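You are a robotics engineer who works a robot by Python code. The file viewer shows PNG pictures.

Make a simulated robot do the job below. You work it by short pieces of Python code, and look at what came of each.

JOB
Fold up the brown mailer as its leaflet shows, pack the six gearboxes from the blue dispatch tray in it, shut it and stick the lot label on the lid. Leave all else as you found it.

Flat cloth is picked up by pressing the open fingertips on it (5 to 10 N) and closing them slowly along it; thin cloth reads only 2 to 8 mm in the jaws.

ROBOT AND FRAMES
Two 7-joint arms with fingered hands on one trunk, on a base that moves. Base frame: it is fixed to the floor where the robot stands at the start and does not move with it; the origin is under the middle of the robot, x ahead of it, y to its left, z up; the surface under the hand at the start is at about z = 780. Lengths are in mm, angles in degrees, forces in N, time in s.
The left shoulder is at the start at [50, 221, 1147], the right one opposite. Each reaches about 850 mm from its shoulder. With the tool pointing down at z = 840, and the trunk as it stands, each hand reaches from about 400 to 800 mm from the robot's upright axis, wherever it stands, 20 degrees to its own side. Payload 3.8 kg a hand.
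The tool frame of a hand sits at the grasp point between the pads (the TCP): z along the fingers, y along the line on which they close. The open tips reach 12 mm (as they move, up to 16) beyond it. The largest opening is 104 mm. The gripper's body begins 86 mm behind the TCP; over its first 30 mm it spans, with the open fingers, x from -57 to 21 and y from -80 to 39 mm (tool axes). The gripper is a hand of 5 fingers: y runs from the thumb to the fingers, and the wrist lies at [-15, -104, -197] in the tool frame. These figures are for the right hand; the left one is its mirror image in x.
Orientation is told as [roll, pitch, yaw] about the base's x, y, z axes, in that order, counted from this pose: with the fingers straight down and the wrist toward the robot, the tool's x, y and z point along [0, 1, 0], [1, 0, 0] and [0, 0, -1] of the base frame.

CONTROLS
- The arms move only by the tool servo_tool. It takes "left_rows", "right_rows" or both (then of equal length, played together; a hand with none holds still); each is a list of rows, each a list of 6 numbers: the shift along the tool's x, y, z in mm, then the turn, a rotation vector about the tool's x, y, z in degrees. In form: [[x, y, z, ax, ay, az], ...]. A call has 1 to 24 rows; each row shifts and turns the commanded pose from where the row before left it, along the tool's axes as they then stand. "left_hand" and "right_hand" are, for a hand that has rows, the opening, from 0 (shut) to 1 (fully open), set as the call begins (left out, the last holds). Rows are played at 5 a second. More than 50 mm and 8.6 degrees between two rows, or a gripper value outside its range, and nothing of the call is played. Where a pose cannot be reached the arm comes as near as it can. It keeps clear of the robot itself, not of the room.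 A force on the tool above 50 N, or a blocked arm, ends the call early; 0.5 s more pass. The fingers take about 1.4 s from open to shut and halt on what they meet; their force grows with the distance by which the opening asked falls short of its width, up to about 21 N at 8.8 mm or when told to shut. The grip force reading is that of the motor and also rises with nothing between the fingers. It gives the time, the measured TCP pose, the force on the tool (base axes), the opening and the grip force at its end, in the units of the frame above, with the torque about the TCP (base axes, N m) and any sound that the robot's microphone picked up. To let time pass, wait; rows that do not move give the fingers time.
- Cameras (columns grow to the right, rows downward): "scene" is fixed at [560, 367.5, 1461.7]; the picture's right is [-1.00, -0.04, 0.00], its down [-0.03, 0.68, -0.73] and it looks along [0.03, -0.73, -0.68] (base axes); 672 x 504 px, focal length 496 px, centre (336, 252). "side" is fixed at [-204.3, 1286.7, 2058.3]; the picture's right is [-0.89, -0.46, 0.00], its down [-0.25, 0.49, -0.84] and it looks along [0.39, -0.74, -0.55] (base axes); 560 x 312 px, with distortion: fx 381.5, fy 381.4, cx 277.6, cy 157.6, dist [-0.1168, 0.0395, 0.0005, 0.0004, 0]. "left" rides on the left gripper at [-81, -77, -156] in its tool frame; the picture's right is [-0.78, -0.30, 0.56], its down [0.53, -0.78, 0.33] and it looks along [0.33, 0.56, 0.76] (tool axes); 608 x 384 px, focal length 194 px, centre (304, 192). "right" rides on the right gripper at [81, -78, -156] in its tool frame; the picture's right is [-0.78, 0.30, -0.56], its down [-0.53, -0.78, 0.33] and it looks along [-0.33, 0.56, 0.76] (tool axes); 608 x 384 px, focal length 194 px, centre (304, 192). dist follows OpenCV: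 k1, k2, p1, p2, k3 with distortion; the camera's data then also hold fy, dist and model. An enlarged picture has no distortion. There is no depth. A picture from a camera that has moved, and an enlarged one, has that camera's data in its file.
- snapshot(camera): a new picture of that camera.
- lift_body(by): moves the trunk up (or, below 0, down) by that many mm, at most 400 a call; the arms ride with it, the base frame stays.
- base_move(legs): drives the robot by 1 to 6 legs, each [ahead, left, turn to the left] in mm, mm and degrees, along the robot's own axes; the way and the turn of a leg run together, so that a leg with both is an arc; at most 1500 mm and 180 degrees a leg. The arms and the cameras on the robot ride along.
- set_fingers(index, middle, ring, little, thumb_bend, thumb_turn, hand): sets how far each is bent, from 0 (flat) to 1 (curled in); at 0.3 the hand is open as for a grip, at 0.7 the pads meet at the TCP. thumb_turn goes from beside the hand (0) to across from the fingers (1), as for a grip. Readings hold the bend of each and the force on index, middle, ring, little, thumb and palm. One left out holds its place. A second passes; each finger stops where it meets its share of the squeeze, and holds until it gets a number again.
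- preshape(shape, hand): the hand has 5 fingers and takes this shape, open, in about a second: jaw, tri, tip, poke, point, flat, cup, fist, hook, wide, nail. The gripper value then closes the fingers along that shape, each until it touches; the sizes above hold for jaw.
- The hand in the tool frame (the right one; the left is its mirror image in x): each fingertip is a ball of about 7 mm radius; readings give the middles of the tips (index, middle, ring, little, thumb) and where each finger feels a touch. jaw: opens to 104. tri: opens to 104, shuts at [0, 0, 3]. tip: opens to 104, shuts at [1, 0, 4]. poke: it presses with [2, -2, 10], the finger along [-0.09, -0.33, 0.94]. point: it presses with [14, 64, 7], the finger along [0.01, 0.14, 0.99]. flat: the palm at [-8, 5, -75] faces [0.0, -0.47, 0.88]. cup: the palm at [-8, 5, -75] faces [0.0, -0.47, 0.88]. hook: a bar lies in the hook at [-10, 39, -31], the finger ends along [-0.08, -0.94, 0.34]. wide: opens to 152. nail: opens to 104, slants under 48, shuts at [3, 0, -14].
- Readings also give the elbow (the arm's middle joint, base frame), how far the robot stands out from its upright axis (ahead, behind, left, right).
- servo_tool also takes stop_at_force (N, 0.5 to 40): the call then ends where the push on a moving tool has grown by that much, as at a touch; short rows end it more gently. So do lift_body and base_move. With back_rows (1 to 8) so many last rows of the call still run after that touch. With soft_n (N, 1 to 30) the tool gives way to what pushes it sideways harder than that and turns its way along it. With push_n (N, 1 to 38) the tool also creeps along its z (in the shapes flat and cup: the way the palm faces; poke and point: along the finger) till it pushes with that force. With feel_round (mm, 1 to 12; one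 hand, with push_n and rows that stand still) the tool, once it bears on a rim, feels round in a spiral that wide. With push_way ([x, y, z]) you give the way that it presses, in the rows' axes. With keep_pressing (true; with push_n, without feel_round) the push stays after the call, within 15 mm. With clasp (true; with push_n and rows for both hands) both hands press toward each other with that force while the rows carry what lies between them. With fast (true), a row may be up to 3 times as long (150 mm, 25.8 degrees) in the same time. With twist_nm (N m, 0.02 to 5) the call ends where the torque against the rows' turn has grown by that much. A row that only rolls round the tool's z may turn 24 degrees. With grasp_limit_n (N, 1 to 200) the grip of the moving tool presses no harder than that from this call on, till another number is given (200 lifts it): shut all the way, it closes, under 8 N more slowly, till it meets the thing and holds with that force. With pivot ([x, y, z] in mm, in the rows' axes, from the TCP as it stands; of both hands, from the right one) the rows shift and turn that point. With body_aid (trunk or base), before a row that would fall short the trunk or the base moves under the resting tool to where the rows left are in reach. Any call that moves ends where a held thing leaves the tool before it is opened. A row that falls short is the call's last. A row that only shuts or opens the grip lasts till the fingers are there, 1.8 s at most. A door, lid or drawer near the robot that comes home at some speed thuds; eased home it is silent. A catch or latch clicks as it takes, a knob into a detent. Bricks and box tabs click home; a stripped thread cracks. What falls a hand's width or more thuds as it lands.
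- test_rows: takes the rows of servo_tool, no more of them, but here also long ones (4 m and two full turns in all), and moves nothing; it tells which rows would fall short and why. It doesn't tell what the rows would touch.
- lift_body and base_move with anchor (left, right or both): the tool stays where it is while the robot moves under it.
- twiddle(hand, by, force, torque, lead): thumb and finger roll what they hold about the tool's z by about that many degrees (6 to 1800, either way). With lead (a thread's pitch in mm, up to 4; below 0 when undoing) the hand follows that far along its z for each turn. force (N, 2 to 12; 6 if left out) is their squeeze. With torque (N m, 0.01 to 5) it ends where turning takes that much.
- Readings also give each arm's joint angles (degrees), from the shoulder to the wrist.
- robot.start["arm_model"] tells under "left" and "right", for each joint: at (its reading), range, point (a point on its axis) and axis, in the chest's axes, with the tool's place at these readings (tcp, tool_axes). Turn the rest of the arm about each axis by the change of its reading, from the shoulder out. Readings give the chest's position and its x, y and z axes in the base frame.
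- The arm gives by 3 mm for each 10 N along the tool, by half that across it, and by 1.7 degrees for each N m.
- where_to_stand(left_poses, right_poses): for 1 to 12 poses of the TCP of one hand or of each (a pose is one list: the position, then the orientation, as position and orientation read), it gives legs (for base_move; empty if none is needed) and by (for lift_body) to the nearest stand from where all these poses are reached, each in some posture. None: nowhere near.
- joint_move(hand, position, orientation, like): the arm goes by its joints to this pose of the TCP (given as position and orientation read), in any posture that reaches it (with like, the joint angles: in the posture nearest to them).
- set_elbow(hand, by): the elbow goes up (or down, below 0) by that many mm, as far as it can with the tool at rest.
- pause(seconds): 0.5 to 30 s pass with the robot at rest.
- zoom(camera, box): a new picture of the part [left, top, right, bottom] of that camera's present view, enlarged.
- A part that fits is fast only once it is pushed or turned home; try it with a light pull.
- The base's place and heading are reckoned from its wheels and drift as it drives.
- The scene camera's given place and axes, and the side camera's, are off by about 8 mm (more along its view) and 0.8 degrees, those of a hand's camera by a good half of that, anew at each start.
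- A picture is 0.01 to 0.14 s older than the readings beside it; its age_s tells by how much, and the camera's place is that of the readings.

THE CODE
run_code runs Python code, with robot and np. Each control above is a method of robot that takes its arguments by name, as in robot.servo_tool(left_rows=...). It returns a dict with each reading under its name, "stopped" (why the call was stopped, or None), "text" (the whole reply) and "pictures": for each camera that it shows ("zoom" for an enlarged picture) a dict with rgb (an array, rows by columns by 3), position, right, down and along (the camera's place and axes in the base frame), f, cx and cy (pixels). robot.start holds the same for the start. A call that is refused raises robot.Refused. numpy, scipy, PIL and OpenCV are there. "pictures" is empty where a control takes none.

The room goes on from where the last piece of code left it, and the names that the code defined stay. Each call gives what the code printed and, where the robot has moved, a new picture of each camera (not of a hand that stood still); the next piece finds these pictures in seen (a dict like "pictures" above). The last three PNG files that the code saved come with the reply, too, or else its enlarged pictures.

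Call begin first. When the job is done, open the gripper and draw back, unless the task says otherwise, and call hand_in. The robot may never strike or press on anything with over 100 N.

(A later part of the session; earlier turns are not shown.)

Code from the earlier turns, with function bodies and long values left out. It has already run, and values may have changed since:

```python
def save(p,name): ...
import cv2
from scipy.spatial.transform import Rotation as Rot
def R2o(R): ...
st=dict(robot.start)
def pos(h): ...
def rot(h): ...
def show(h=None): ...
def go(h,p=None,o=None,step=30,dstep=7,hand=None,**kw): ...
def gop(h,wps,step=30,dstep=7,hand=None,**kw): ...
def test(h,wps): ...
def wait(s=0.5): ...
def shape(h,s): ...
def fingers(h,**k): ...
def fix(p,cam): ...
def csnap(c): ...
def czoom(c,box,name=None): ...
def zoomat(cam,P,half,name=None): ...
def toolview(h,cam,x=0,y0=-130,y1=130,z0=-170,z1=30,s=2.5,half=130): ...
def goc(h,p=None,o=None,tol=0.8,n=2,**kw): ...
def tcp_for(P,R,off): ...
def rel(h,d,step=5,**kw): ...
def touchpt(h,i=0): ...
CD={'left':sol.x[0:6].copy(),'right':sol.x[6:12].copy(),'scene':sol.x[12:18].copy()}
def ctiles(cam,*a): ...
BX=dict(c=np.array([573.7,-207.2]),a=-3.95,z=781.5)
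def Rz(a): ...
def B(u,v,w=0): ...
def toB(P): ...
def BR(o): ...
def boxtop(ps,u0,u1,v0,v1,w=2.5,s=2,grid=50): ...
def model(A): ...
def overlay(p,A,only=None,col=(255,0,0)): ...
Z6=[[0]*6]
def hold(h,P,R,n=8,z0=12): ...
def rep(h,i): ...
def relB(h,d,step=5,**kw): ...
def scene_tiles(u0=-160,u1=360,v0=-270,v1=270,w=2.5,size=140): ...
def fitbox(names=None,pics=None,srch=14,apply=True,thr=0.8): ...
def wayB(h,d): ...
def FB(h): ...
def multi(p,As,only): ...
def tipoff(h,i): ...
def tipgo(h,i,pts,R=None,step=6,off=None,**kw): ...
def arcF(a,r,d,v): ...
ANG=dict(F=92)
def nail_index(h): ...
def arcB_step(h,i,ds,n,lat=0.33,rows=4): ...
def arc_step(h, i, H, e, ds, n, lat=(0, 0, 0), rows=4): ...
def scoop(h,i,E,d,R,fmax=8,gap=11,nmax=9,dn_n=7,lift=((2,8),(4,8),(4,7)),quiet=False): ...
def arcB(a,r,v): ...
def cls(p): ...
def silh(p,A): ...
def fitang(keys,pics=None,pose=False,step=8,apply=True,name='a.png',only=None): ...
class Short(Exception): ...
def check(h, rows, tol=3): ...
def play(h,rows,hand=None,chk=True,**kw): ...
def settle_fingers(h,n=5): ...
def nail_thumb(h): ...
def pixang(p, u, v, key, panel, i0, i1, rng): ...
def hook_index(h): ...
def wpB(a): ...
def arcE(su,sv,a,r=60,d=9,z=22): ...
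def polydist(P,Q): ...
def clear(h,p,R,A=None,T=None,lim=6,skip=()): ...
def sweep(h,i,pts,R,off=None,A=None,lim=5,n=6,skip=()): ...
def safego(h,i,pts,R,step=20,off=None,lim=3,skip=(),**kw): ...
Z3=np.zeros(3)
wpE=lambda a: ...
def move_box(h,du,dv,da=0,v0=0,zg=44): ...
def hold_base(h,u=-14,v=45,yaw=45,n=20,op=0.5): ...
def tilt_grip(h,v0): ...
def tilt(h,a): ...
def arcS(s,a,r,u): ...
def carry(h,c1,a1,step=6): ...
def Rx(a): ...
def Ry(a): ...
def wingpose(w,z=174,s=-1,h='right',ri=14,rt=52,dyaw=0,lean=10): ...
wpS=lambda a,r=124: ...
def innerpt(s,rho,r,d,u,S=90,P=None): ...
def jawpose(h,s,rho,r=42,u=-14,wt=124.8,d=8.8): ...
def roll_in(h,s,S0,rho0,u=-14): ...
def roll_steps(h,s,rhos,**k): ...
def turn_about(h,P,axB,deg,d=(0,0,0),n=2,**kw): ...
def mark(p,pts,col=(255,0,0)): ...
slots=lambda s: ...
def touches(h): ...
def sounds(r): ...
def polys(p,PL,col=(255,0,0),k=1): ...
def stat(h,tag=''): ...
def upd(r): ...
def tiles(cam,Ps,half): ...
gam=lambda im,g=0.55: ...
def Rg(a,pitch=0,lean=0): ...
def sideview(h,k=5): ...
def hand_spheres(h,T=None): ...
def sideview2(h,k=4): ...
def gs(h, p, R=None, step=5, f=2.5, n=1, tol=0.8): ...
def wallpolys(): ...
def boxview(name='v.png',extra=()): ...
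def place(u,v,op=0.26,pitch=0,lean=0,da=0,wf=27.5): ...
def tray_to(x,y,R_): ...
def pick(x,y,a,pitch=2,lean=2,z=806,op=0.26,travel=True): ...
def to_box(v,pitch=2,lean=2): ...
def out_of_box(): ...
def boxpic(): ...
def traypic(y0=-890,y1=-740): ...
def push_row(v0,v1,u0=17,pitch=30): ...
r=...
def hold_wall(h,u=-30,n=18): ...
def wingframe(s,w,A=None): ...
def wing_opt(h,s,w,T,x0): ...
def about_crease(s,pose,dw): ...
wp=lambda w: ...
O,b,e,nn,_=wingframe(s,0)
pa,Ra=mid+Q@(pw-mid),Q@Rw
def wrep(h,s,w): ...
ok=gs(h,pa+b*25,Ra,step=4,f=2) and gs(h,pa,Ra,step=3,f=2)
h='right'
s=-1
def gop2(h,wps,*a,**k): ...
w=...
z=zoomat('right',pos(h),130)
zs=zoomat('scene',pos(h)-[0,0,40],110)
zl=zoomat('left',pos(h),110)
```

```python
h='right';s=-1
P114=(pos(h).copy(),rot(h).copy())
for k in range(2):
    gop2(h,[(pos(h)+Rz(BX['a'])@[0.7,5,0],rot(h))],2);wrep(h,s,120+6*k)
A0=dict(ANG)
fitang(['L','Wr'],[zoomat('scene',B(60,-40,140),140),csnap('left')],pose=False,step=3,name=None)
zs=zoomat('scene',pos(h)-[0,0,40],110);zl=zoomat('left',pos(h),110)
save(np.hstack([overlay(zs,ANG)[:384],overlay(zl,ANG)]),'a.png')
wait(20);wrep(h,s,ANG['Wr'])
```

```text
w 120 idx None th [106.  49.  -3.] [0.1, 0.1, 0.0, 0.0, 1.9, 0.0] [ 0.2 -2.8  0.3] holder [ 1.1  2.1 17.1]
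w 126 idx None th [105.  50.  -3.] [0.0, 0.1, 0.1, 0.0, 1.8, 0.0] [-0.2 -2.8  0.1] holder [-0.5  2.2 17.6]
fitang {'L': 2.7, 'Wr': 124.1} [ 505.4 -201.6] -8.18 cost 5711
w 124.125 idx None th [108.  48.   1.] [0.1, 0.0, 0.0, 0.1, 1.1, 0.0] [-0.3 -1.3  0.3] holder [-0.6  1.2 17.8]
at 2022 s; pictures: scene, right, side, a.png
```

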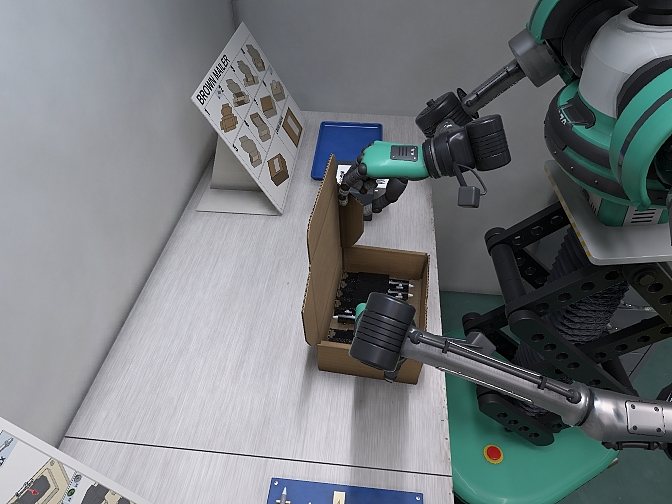

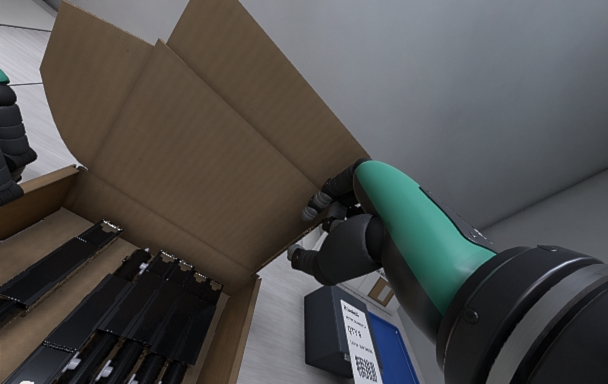

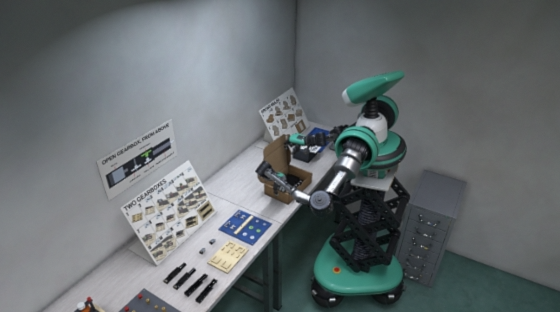

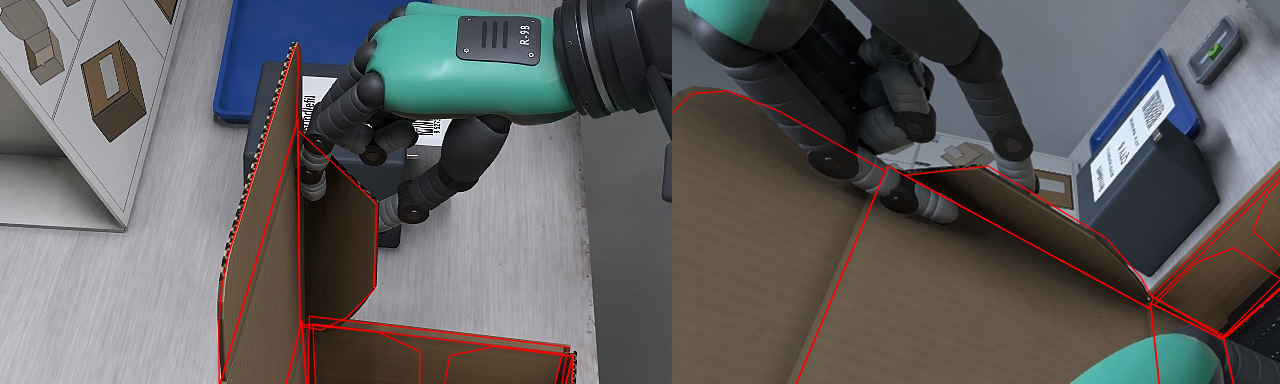

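```python
h='right';s=-1
gop2(h,[P114],3)
for w in(104,96,88):
    gop2(h,[wp(w)],4,2.5);wrep(h,s,w)
ANG['Wr']=92;wait(3)
fitang(['L','Wr'],[zoomat('scene',B(60,-40,140),140),csnap('left')],pose=False,step=3,name=None)
z=zoomat('right',pos(h),130);zs=zoomat('scene',pos(h)-[0,0,40],110);zl=zoomat('left',pos(h),110)
save(np.hstack([overlay(z,ANG),overlay(zl,ANG)]),'a.png');save(overlay(zs,ANG),'b.png')
```

```text
w 104 idx None th None [0.1, 0.0, 0.1, 0.0, 0.2, 0.1] [-0.5 -0.3  0.3] holder [ 1.   1.3 16. ]
w 96 idx None th None [0.0, 0.0, 0.0, 0.0, 0.0, 0.0] [ 0.1 -0.7  0.4] holder [-1.3  2.  18.8]
w 88 idx None th None [0.2, 0.1, 0.1, 0.1, 0.0, 0.0] [-0.8  0.2 -0.3] holder [-1.1  1.5 19.2]
fitang {'L': 0.4, 'Wr': 93.9} [ 505.4 -201.6] -8.18 cost 5757
at 2031 s; pictures: scene, right, side, a.png, b.png
```

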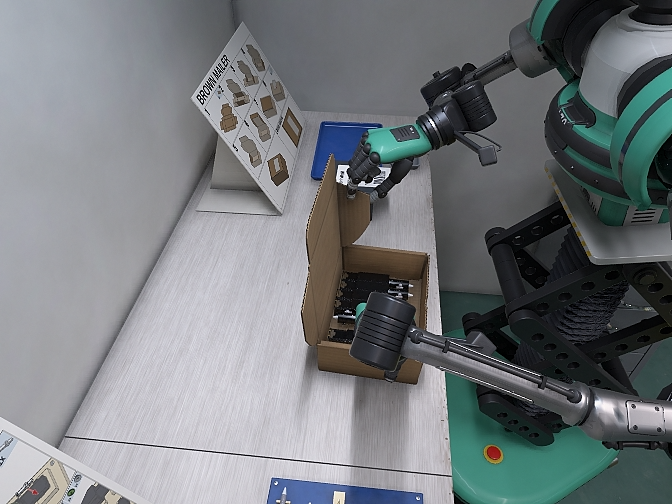

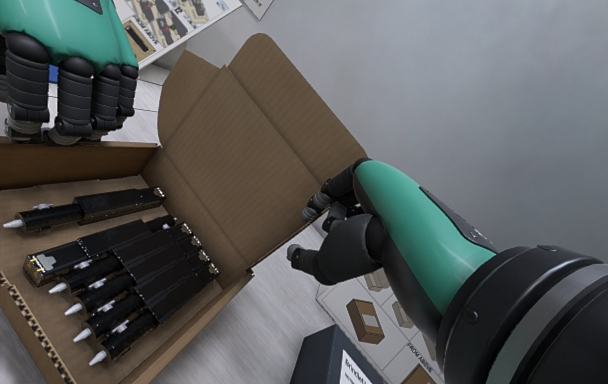

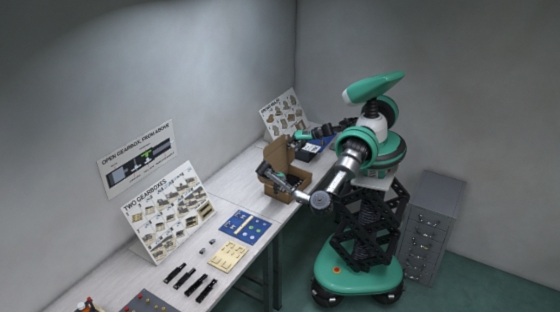

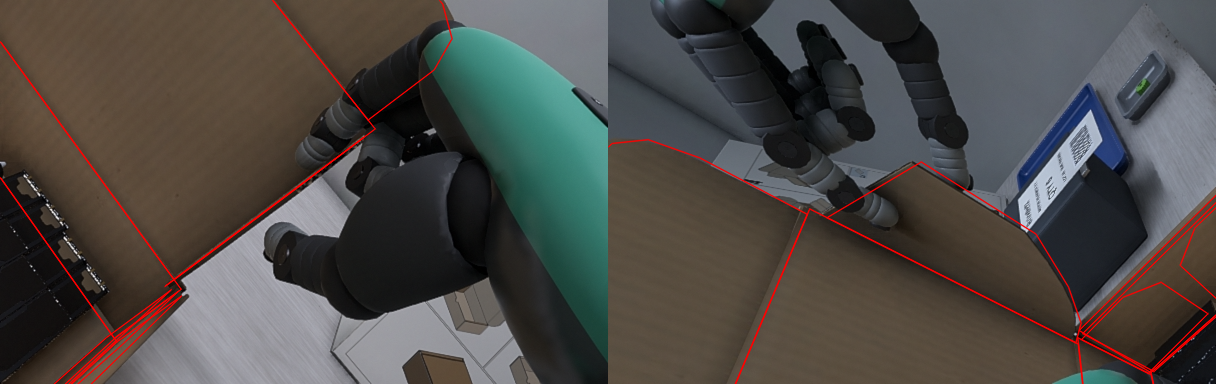

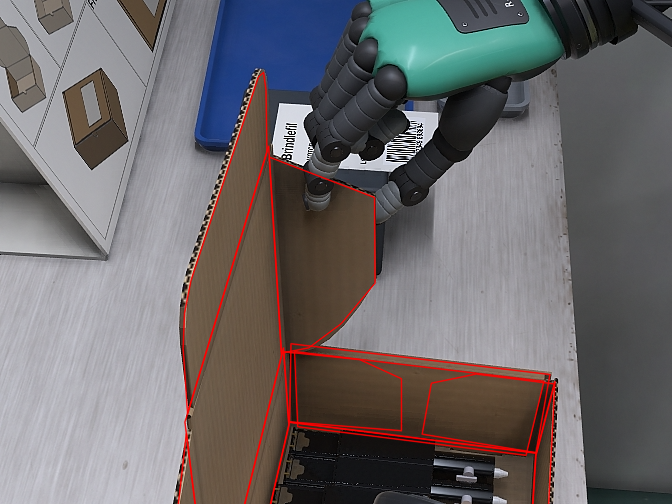

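```python
h='right'
relB(h,[-2,2,0],2);relB(h,[-6,0,45],6);safego(h,0,[(-20,-200,220)],BR([0,0,70]),25,Z3)
h='left';rel(h,[0,0,8],2);rel(h,[0,0,50],15);safego(h,0,[(-10,210,190)],BR([0,0,-80]),25,Z3)
shape(h,'tip');settle_fingers(h);play(h,Z6*3,hand=0.24);wait(0.6);TL=np.array(st['left_fingertips']);print(TL)
fitang(['B','L','T','Wr','Wl'],[zoomat('scene',B(60,0,130),200),csnap('right'),csnap('left')],pose=False,step=2,name='a.png')
s=1;x1,p_,R_,rt,g=wing_opt(h,1,115,TL,np.array([124,105,7,18.]));print(x1,rt,g)
REF=(p_,R_);wp=lambda w:about_crease(1,REF,w-115)
O,b,e,nn,_=wingframe(s,0);w0=ANG['Wl']
pw,Rw=wp(w0);mid=pw+Rw@((TL[0]+TL[4])/2);Q=Rot.from_rotvec(np.radians(-13)*b*s).as_matrix()
pa,Ra=mid+Q@(pw-mid),Q@Rw
for dz in(60,40,20,10,0): print(dz,clear(h,pa+b*dz,Ra,lim=5))
for w in(0,60,115): print(w,toB(wp(w)[0]),R2o(wp(w)[1]))
print(R2o(Ra));print(test(h,[(pa+b*60+e*20,Ra),(pa,Ra)]+[wp(w) for w in(30,60,90,125)]))
print(robot.where_to_stand(left_poses=[list(map(float,np.r_[q[0],R2o(q[1])])) for q in [(pa+b*50,Ra),(pa,Ra),wp(60),wp(120)]])['text'])
```

```text
[[  0.1  18.8   4.9]
 [  9.2  -3.6 -46.3]
 [ 24.8  -6.9 -54.9]
 [ 36.5  -7.9 -62. ]
 [ -0.1 -19.7   3.1]]
fitang {'B': 86.6, 'L': 0.3, 'T': 0.7, 'Wr': 94.0, 'Wl': 3.4} [ 505.4 -201.6] -8.18 cost 7843
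[121.6 106.    6.6  18.7] 49.02531810950492 (np.float64(3.8), 'W', np.str_('thumb_tip'))
60 
40 
20 index_tip/Wl:5 thumb_tip/Wl:3
10 index_tip/Wl:3 thumb_tip/Wl:3
0 index_tip/Wl:3 thumb_tip/Wl:3
0 [ 87.9 140.6 183.8] [   4.   -28.1 -128.2]
60 [ 57.1 123.5 185.4] [  3.9 -25.  -68.3]
115 [ 55.1  90.9 185.5] [  6.6 -23.5 -14.4]
[   4.3  -28.5 -138. ]
left hand would fall short: row 1, 2, 3 (row 1: joint 6 at its end (1 is at the shoulder); short by 32.0 mm and 15.0 degrees; another posture of the arm reaches the last pose; with body_aid the robot looks for a place from which the rows are in reach)
left fingertips at the last pose, as now bent (base frame): [[594.0, -126.0, 968.0], [553.0, -120.0, 1006.0], [547.0, -105.0, 1014.0], [544.0, -94.0, 1021.0], [558.0, -123.0, 953.0]]
legs: [[0.0, 300.0, 0.0], [0.0, 0.0, -30.0]]
by: 0.0
at 2045 s; pictures: scene, right, left, side, a.png
```

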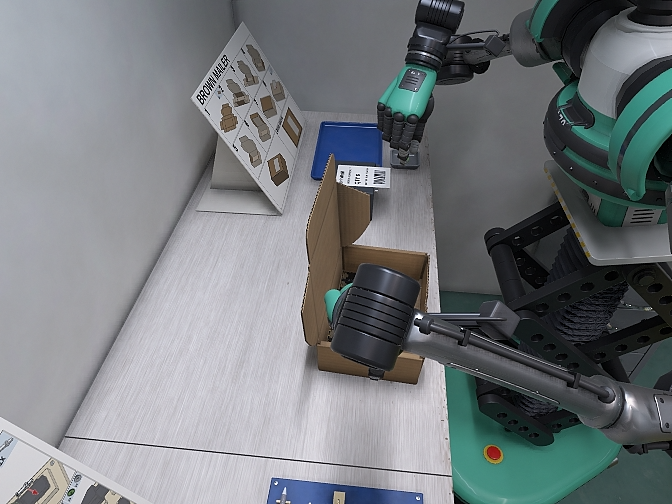

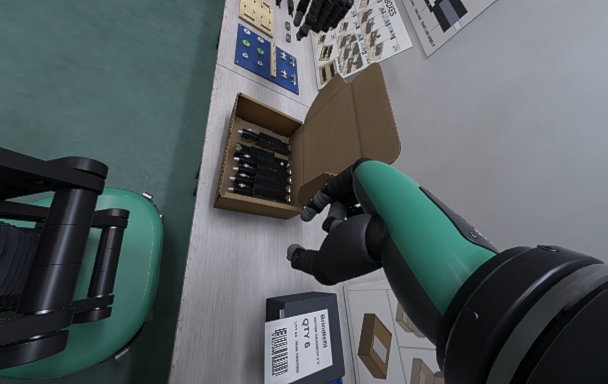

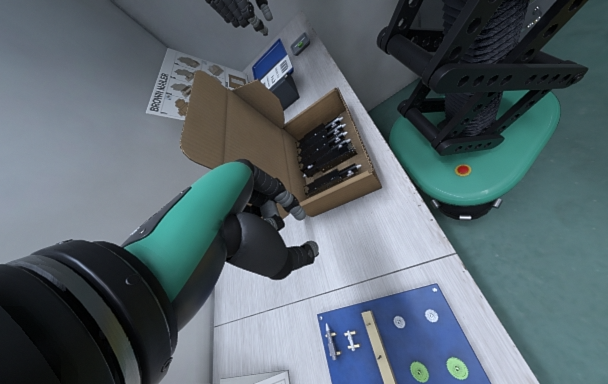

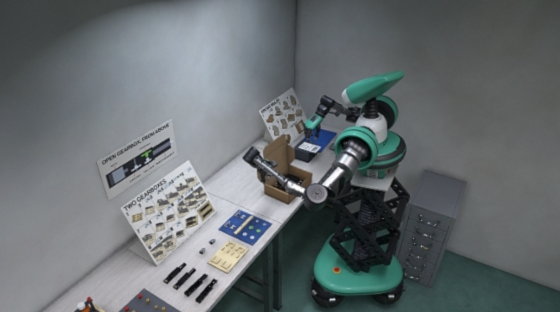

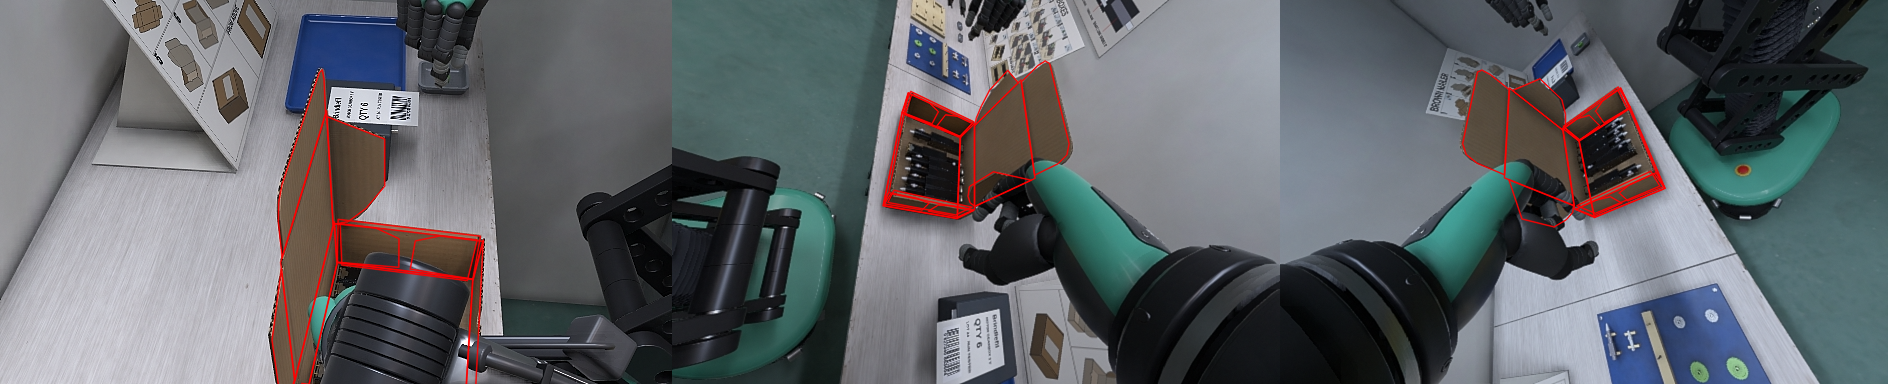

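```python
gop('right',[([430,-500,1020],[0,0,60])],30);gop('left',[([440,60,1020],[0,0,-50])],30)
r=upd(robot.base_move(legs=[[20,270,0],[0,0,-10]]));print(r['stopped'],st['robot x, y, heading'],st['chest position']);show()
safego('right',0,[(-40,-200,170)],BR([0,0,70]),30,Z3);safego('left',0,[(-40,200,170)],BR([0,0,-70]),30,Z3)
def cornerpics(name='a.png'):
    zs=[zoomat('right',B(-70,-112,50),45),zoomat('right',B(-60,112,40),45),zoomat('left',B(-70,112,50),45),zoomat('left',B(-60,-112,40),45)]
    save(np.vstack([np.hstack([polys(z,wallpolys()) for z in zz]) for zz in(zs[:2],zs[2:])]),name);return zs
zs=cornerpics()
```

```text
Traceback (most recent call last):
  File "code171", line 1, in <module>
    gop('right',[([430,-500,1020],[0,0,60])],30);gop('left',[([440,60,1020],[0,0,-50])],30)
    ~~~^^^^^^^^^^^^^^^^^^^^^^^^^^^^^^^^^^^^^^^^^
  File "code6", line 46, in gop
    r=play(h,rows,hand,**kw)
  File "code46", line 13, in play
    if chk and np.abs(rows[i:i+24]).sum()>3: check(h,rows[i:i+24])
                                             ~~~~~^^^^^^^^^^^^^^^^
  File "code46", line 9, in check
    if not m or max(m)>tol: raise Short(t.split('\n')[0])
                            ^^^^^^^^^^^^^^^^^^^^^^^^^^^^^
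Short: right hand would fall short: row 4 (row 4: joint 4 at its end (1 is at the shoulder); short by 27.0 mm and 1.0 degrees; the last pose is in reach with the trunk moved by 50.0 mm; with body_aid the robot looks for a place from which the rows are in reach)
at 2045 s; pictures: scene, side
```

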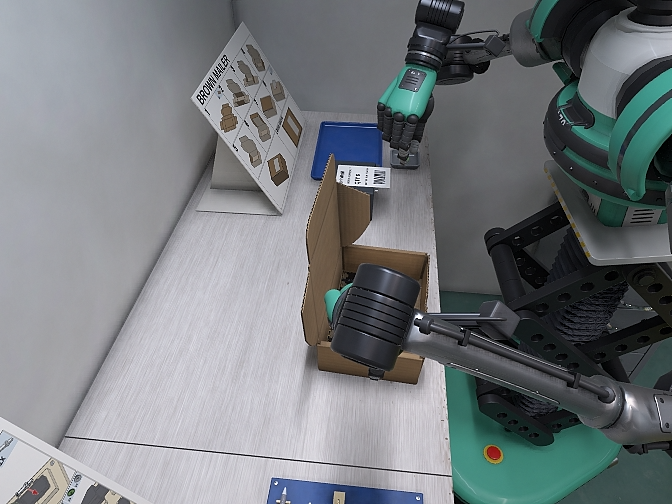

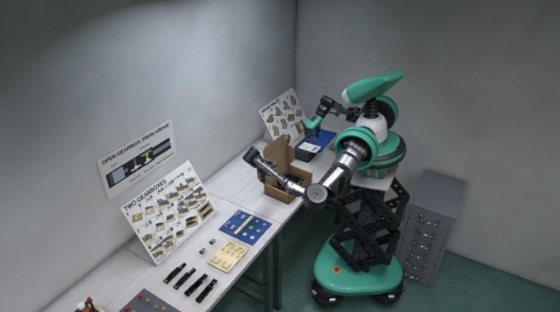

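```python
gop('right',[([500,-500,1000],[0,0,70]),([490,-660,1000],[0,0,70])],30);gop('left',[([450,60,1000],[0,0,-60])],30)
r=upd(robot.base_move(legs=[[20,270,0],[0,0,-10]]));print(r['stopped'],st['robot x, y, heading'],st['chest position']);show()
safego('right',0,[(-10,-200,170)],BR([0,0,80]),30,Z3);safego('left',0,[(10,200,170)],BR([0,0,-80]),30,Z3)
def cornerpics(name='a.png'):
    zs=[zoomat('right',B(-70,-112,50),45),zoomat('right',B(-60,112,40),45),zoomat('left',B(-70,112,50),45),zoomat('left',B(-60,-112,40),45)]
    save(np.vstack([np.hstack([polys(z,wallpolys()) for z in zz]) for zz in(zs[:2],zs[2:])]),name);return zs
zs=cornerpics()
```

```text
None [126.6, -108.8, -10.1] [135.0, -107.4, 1166.6]
L p [543.6 251.2 998.9] o [  0.2   0.1 -70. ] F [ 0.5  0.1 -0.8] w 25.9 ff [0.0, 0.0, 0.0, 0.0, 0.0, 0.0] t 2052.5 
R p [ 451.9 -468.  1000.2] o [-0.1  0.  59.8] F [-0.6  1.1 -0.3] w 24.5 ff [0.0, 0.0, 0.0, 0.1, 0.0, 0.1] t 2052.5
at 2056 s; pictures: scene, right, left, side, a.png
```

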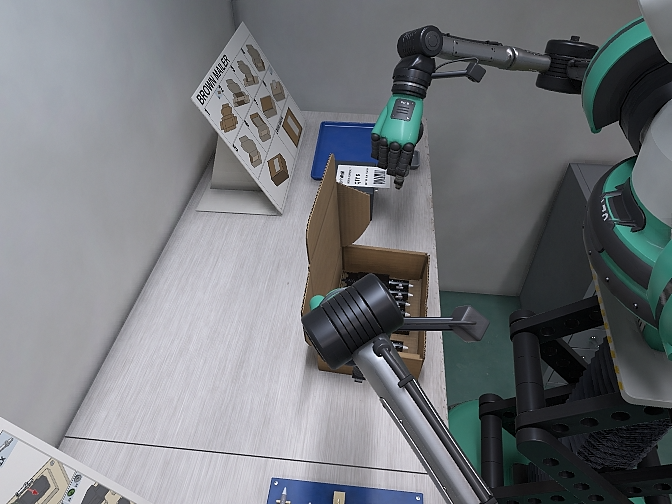

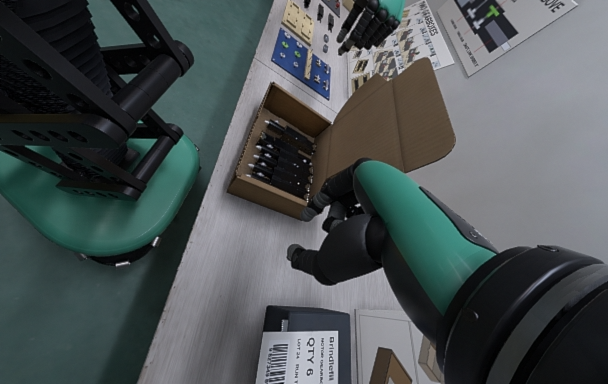

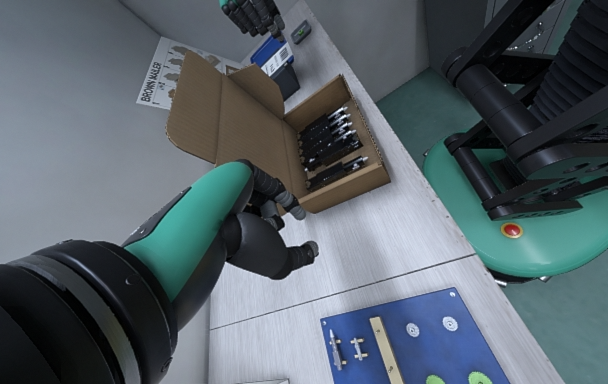

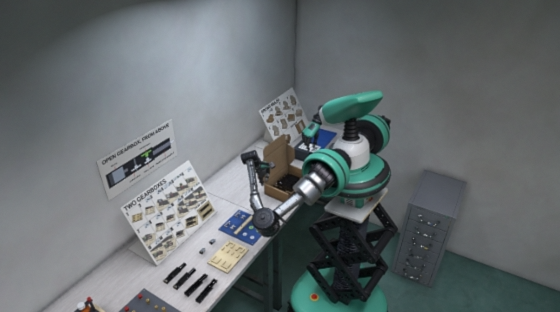

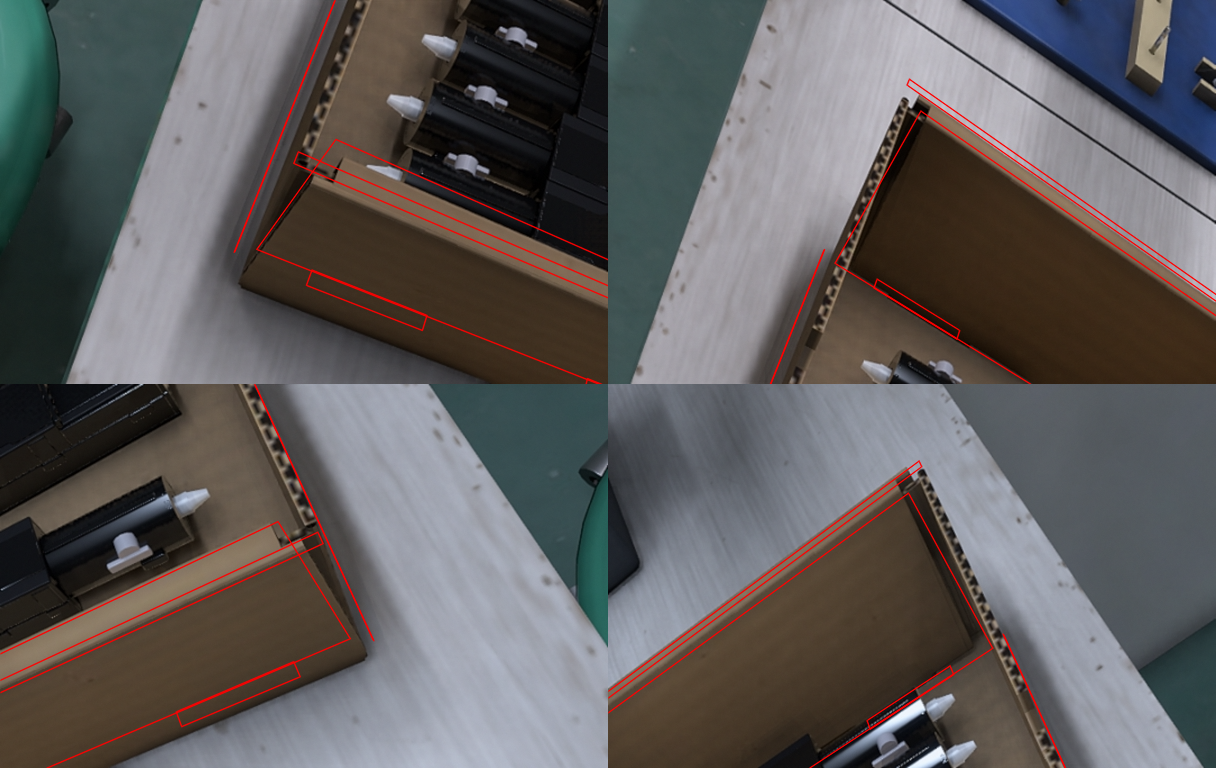

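```python
def shiftworld(du,dv):
    d=B(du,dv,0)[:2]-BX['c'];BX['c']=BX['c']+d;CD['scene'][:2]+=d
shiftworld(4.5,-2)
h='right';shape(h,'jaw');settle_fingers(h)
hold_wall('right',u=-52,n=18)
h='left';s=1
fitang(['B','L','T','Wr','Wl'],[zoomat('scene',B(60,0,130),200),csnap('right'),csnap('left')],pose=False,step=2,name='a.png')
x1,p_,R_,rt,g=wing_opt(h,1,115,TL,np.array([124,105,7,18.]));print(x1,rt,g)
REF=(p_,R_);wp=lambda w:about_crease(1,REF,w-115)
O,b,e,nn,_=wingframe(s,0);w0=ANG['Wl']
pw,Rw=wp(w0);mid=pw+Rw@((TL[0]+TL[4])/2);Q=Rot.from_rotvec(np.radians(-13)*b*s).as_matrix()
pa,Ra=mid+Q@(pw-mid),Q@Rw
print(R2o(Ra));print(test(h,[(pa+b*60+e*20,Ra),(pa,Ra)]+[wp(w) for w in(30,60,90,125)]))
```

```text
gop right err 4.7 None
R p [ 437.8 -328.4  858.3] o [ 0.3 -0.8 81.8] F [-0.6 -1.4 18.4] w 31.5 ff [16.2, 2.1, 0.0, 0.1, 0.1, 0.0] t 2068.8 
[[ -59.3 -112.    74.5]
 [ -42.2 -111.4   74.6]]
fitang {'B': 87.1, 'L': -0.4, 'T': 1.2, 'Wr': 93.7, 'Wl': 3.1} [ 509.6 -204.2] -8.18 cost 9432
[121.6 106.    6.6  18.7] 49.025318109504624 (np.float64(3.8), 'W', np.str_('thumb_tip'))
[   4.1  -28.6 -138.2]
every row is in reach
left fingertips at the last pose, as now bent (base frame): [[600.0, -128.0, 970.0], [559.0, -122.0, 1009.0], [553.0, -107.0, 1017.0], [550.0, -96.0, 1024.0], [564.0, -125.0, 956.0]]
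at 2069 s; pictures: scene, right, side, a.png
```

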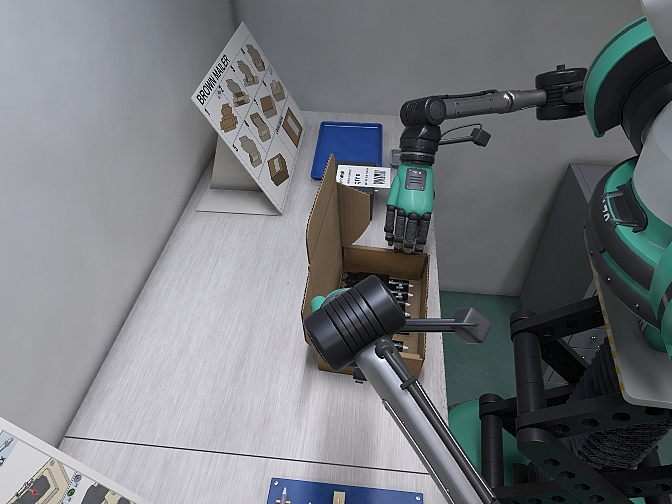

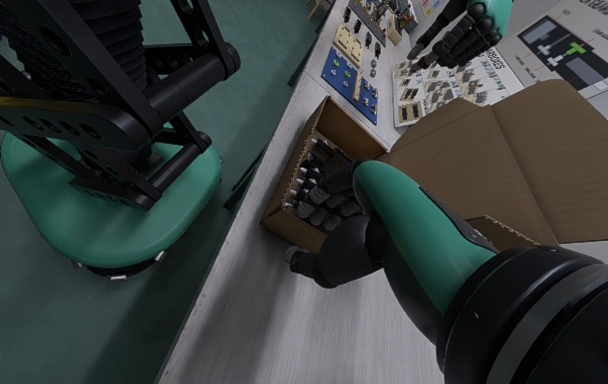

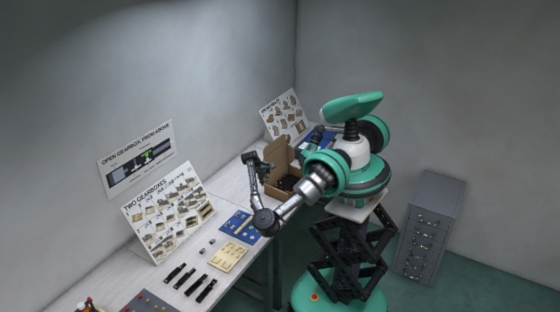

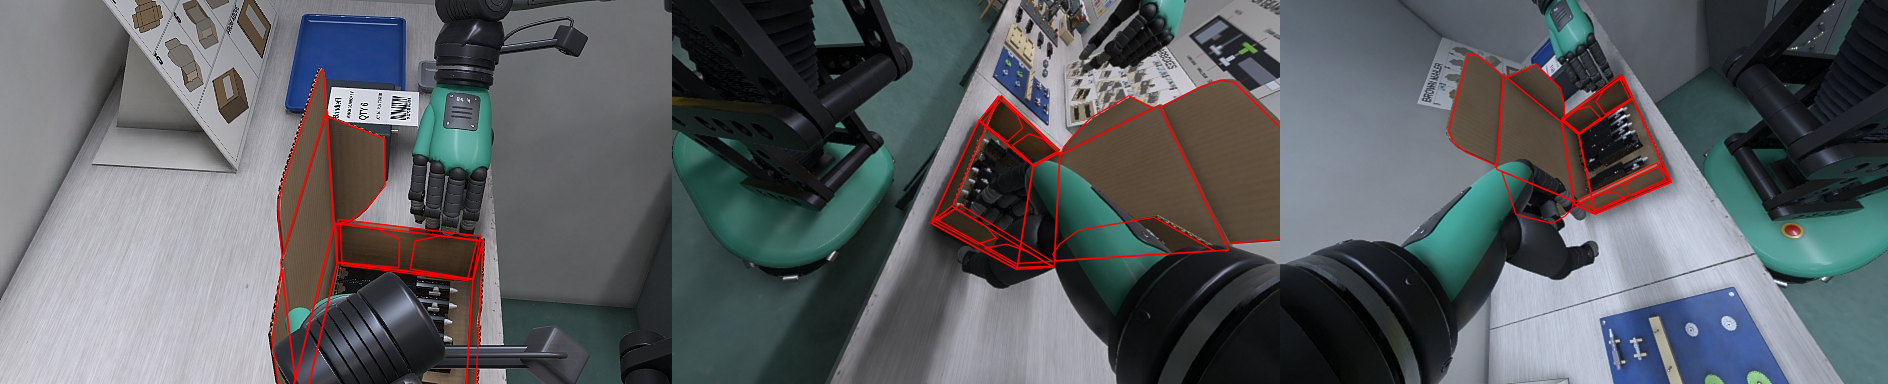

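```python
h='left';s=1
safego(h,0,[(30,205,240),tuple(toB(pa+b*70+e*45))],Ra,25,Z3)
goc(h,pa+b*45+e*5,Ra,n=2,step=10);show(h)
z=zoomat('left',pa,110);zr=zoomat('right',pa,70)
save(np.hstack([overlay(z,ANG),overlay(zr,ANG)]),'a.png');save(cv2.resize(z['rgb'],None,fx=1.5,fy=1.5),'c.png')
```

```text
L p [ 618.1  -72.3 1008. ] o [   4.4  -28.5 -138.2] F [ 0.5 -0.1 -0.1] w 25.9 ff [0.0, 0.0, 0.1, 0.0, 0.0, 0.1] t 2075.3
at 2075 s; pictures: scene, left, side, a.png, c.png
```

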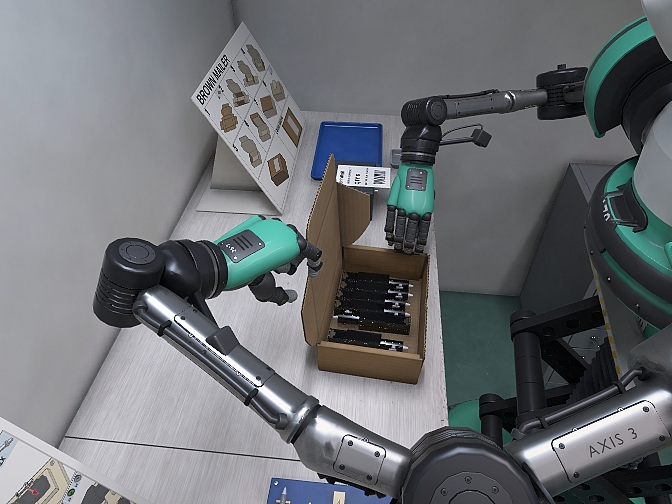

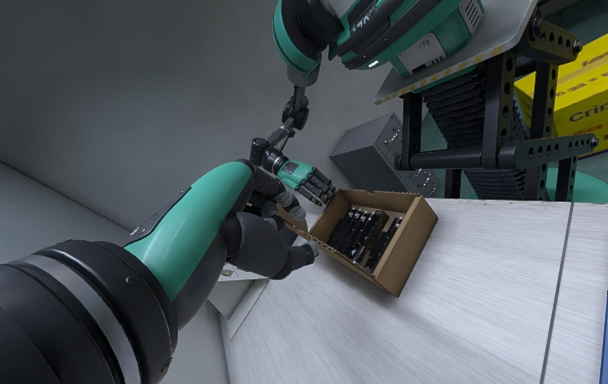

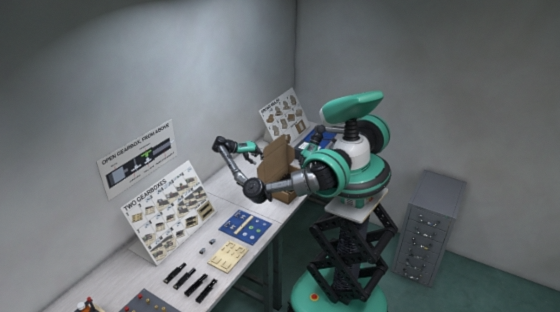

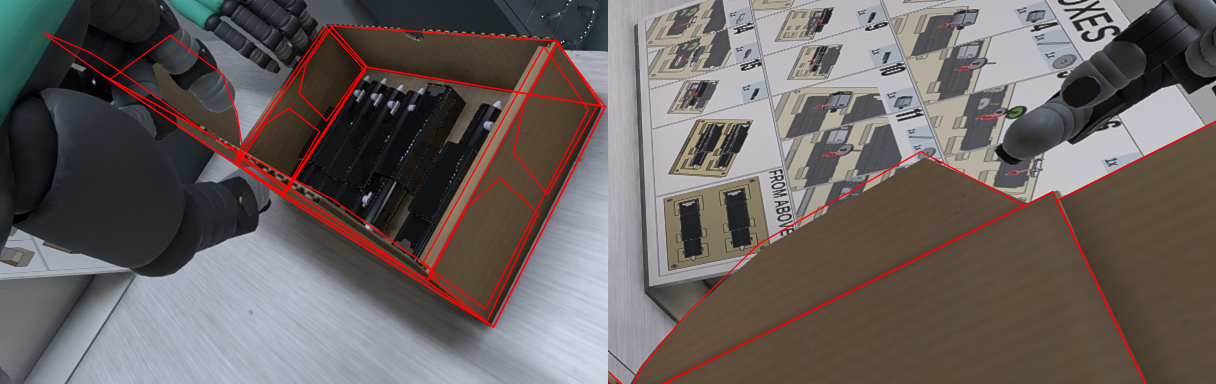

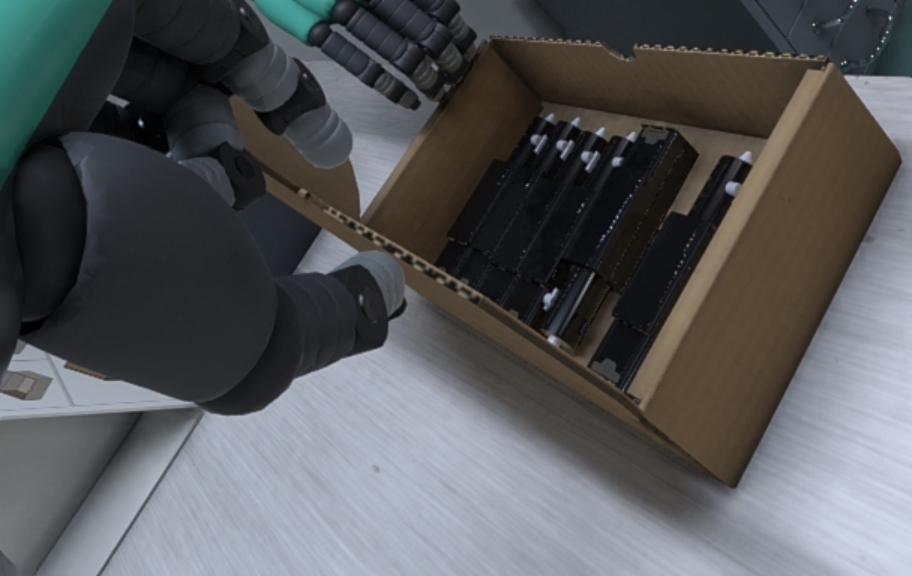

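```python
h='left';s=1
ok=gs(h,pa+b*25,Ra,step=4,f=2) and gs(h,pa,Ra,step=3,f=2);print(ok)
if ok:
    go(h,*wp(5));wrep(h,s,5)
    for w in(18,32,48,62,76):
        gop2(h,[wp(w-6),wp(w)],6,3);wrep(h,s,w)
        if st['stopped'] or max(st[h+'_finger forces'])>12: break
    ANG['Wl']=w
z=zoomat('left',pos(h),130);zs=zoomat('scene',pos(h),110);zl=zoomat('right',pos(h),90)
save(np.hstack([overlay(z,ANG),overlay(zl,ANG)]),'a.png');save(overlay(zs,ANG),'b.png');print(st['left_elbow'])
```

```text
True
w 5 idx [122.  20.   2.] th None [0.3, 0.0, 0.1, 0.0, 0.3, 0.0] [-0.3  0.5  0. ] holder [-1.6 -2.7 18.5]
w 18 idx [124.  18.   5.] th [105.  49.  -3.] [1.5, 0.1, 0.1, 0.0, 2.3, 0.0] [ 0.8  0.8 -0.8] holder [-2.  -2.3 19.2]
w 32 idx [123.  19.   3.] th [106.  51.  -5.] [2.6, 0.0, 0.1, 0.0, 3.2, 0.0] [0.3 1.2 0.1] holder [-1.8 -2.7 18.9]
w 48 idx [123.  20.   2.] th [107.  50.  -7.] [1.6, 0.0, 0.1, 0.1, 3.1, 0.0] [0.6 2.5 1.1] holder [-0.5 -1.4 17.5]
w 62 idx [122.  18.   1.] th [104.  49.  -7.] [0.7, 0.1, 0.0, 0.1, 2.8, 0.0] [0.2 2.8 1. ] holder [-0.7 -2.7 19.2]
  gop left err 0.9 stopped in row 6 (left hand): the held thing left the tool; the commanded pose is now the measured one
w 76 idx [122.  19.   1.] th [105.  51.  -5.] [0.6, 0.0, 0.0, 0.0, 2.4, 0.0] [0.4 2.5 0.2] holder [-2.2 -1.3 16.4]
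[343.8, 342.7, 1054.0]
at 2091 s; pictures: scene, left, side, a.png, b.png
```

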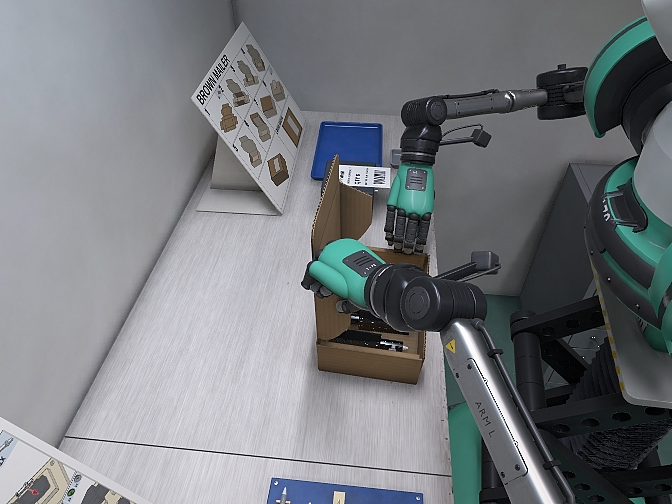

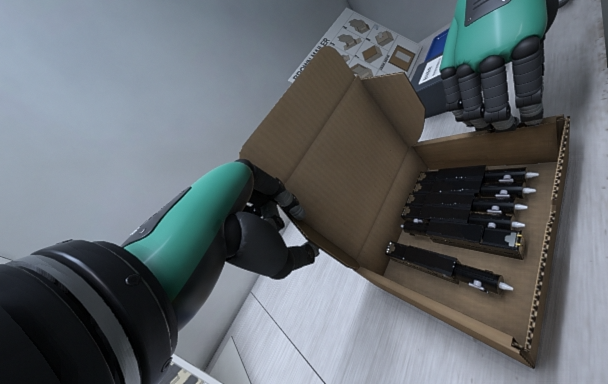

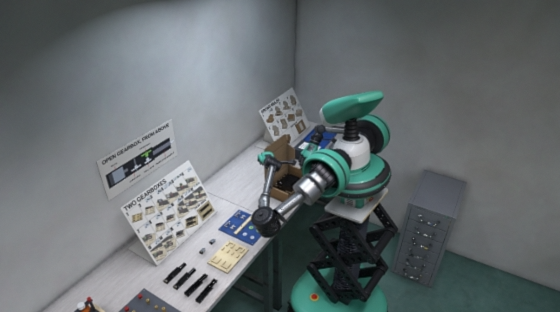

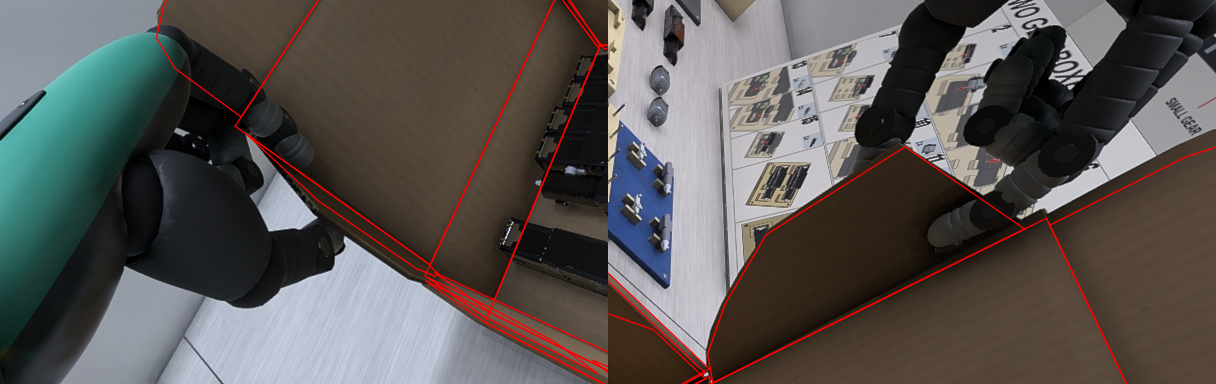

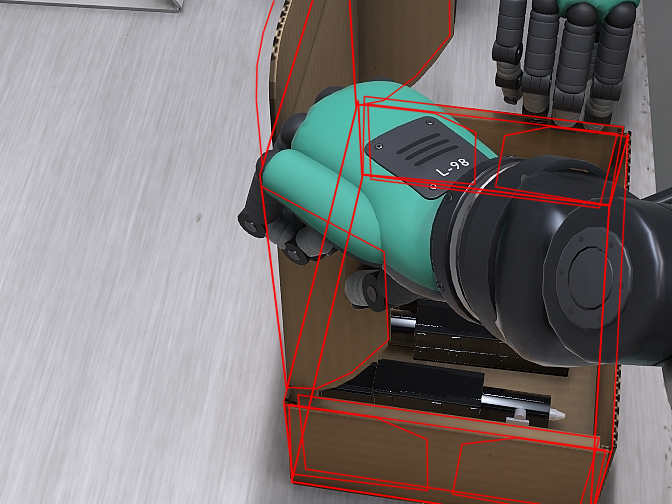

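```python
h='left';s=1
for w in(85,94,104,114):
    gop2(h,[wp(w)],4,2.5);wrep(h,s,w)
    if st['stopped'] or max(st[h+'_finger forces'])>10: raise SystemExit
P114=(pos(h).copy(),rot(h).copy())
for k in range(2):
    gop2(h,[(pos(h)+Rz(BX['a'])@[1.5,-5,0],rot(h))],2);wrep(h,s,120+6*k)
ANG['Wl']=124
fitang(['L','Wl'],[zoomat('right',B(60,60,140),140),csnap('right'),csnap('left')],pose=False,step=3,name=None)
zr=zoomat('right',pos(h),100);zl=zoomat('left',pos(h),130)
ims=[np.hstack([overlay(zr,ANG),overlay(zl,ANG)])]
for k in range(3):
    wait(7);wrep(h,s,ANG['Wl']);relB(h,[1.2,0,0],1)
ims.append(np.hstack([overlay(zoomat('right',pos(h),100),ANG),overlay(zoomat('left',pos(h),130),ANG)]))
gop2(h,[P114],3)
for w in(104,94):
    gop2(h,[wp(w)],4,2.5);wrep(h,s,w)
relB(h,[-2,0,0],2);relB(h,[-6,0,45],6);safego(h,0,[(-20,190,220)],BR([0,0,-70]),25,Z3)
ANG['Wl']=92;wait(2)
fitang(['B','L','T','Wr','Wl'],[zoomat('scene',B(60,0,130),200),csnap('right'),csnap('left')],pose=False,step=2,name='b.png')
save(np.vstack(ims),'a.png')
```

```text
w 85 idx None th [107.  49.  -1.] [0.1, 0.0, 0.0, 0.0, 1.8, 0.0] [ 0.5  2.3 -0.4] holder [-0.8 -1.4 18.2]
w 94 idx None th [105.  50.  -3.] [0.1, 0.0, 0.0, 0.0, 2.0, 0.0] [-1.   1.6 -0.2] holder [-1.  -1.  18.6]
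w 104 idx None th [107.  51.  -4.] [0.0, 0.0, 0.0, 0.1, 1.7, 0.0] [ 0.   1.8 -1.4] holder [-1.  -2.8 19. ]
w 114 idx None th [104.  50.  -1.] [0.1, 0.0, 0.1, 0.1, 2.0, 0.1] [-0.1  2.6  1.6] holder [-1.4 -1.2 18.2]
w 120 idx None th [104.  49.  -4.] [0.0, 0.1, 0.0, 0.0, 2.1, 0.1] [-0.4  2.   1.1] holder [-0.3 -1.8 17.8]
w 126 idx None th [104.  51.  -4.] [0.1, 0.0, 0.0, 0.0, 1.7, 0.1] [0.1 1.9 0.8] holder [-1.3 -2.4 17.5]
fitang {'L': -1.1, 'Wl': 123.6} [ 509.6 -204.2] -8.18 cost 9195
w 123.625 idx None th [105.  51.  -2.] [0.0, 0.0, 0.1, 0.1, 1.2, 0.1] [-0.3  1.6 -0. ] holder [-0.8 -0.9 18.2]
w 123.625 idx None th [105.  51.   1.] [0.0, 0.1, 0.0, 0.0, 1.1, 0.1] [-0.4  1.2  0.3] holder [-0.6  0.  17.8]
w 123.625 idx None th [105.  49.   2.] [0.0, 0.0, 0.1, 0.0, 1.1, 0.0] [-0.3  1.1  0.3] holder [-0.4  0.1 17.8]
w 104 idx None th None [0.3, 0.1, 0.0, 0.1, 0.2, 0.0] [-0.6  0.1 -0.3] holder [-1.5  0.4 17.1]
w 94 idx [122.  20.   2.] th None [0.5, 0.1, 0.0, 0.1, 0.0, 0.0] [-0.6  0.   0.7] holder [-0.1  1.1 17.6]
Traceback (most recent call last):
  File "code19", line 5, in relB
    def relB(h,d,step=5,**kw): return rel(h,Rz(BX['a'])@np.array(d,float),step,**kw)
                                      ~~~^^^^^^^^^^^^^^^^^^^^^^^^^^^^^^^^^^^^^^^^^^^
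  File "code13", line 12, in rel
    return play(h,path_rows(pos(h),rot(h),[(pos(h)+np.array(d,float),None)],step),**kw)
  File "code46", line 13, in play
    if chk and np.abs(rows[i:i+24]).sum()>3: check(h,rows[i:i+24])
                                             ~~~~~^^^^^^^^^^^^^^^^
  File "code46", line 9, in check
    if not m or max(m)>tol: raise Short(t.split('\n')[0])
                            ^^^^^^^^^^^^^^^^^^^^^^^^^^^^^
Short: left hand would fall short: row 3, 6, 8 (row 3: joint 4 at its end (1 is at the shoulder); short by 7.0 mm and 0.0 degrees; the last pose is in reach with the trunk moved by 50.0 mm; with body_aid the robot looks for a place from which the rows are in reach)
at 2126 s; pictures: scene, left, side, 2996_zoom.png, 3004_zoom.png, 3006_zoom.png
```

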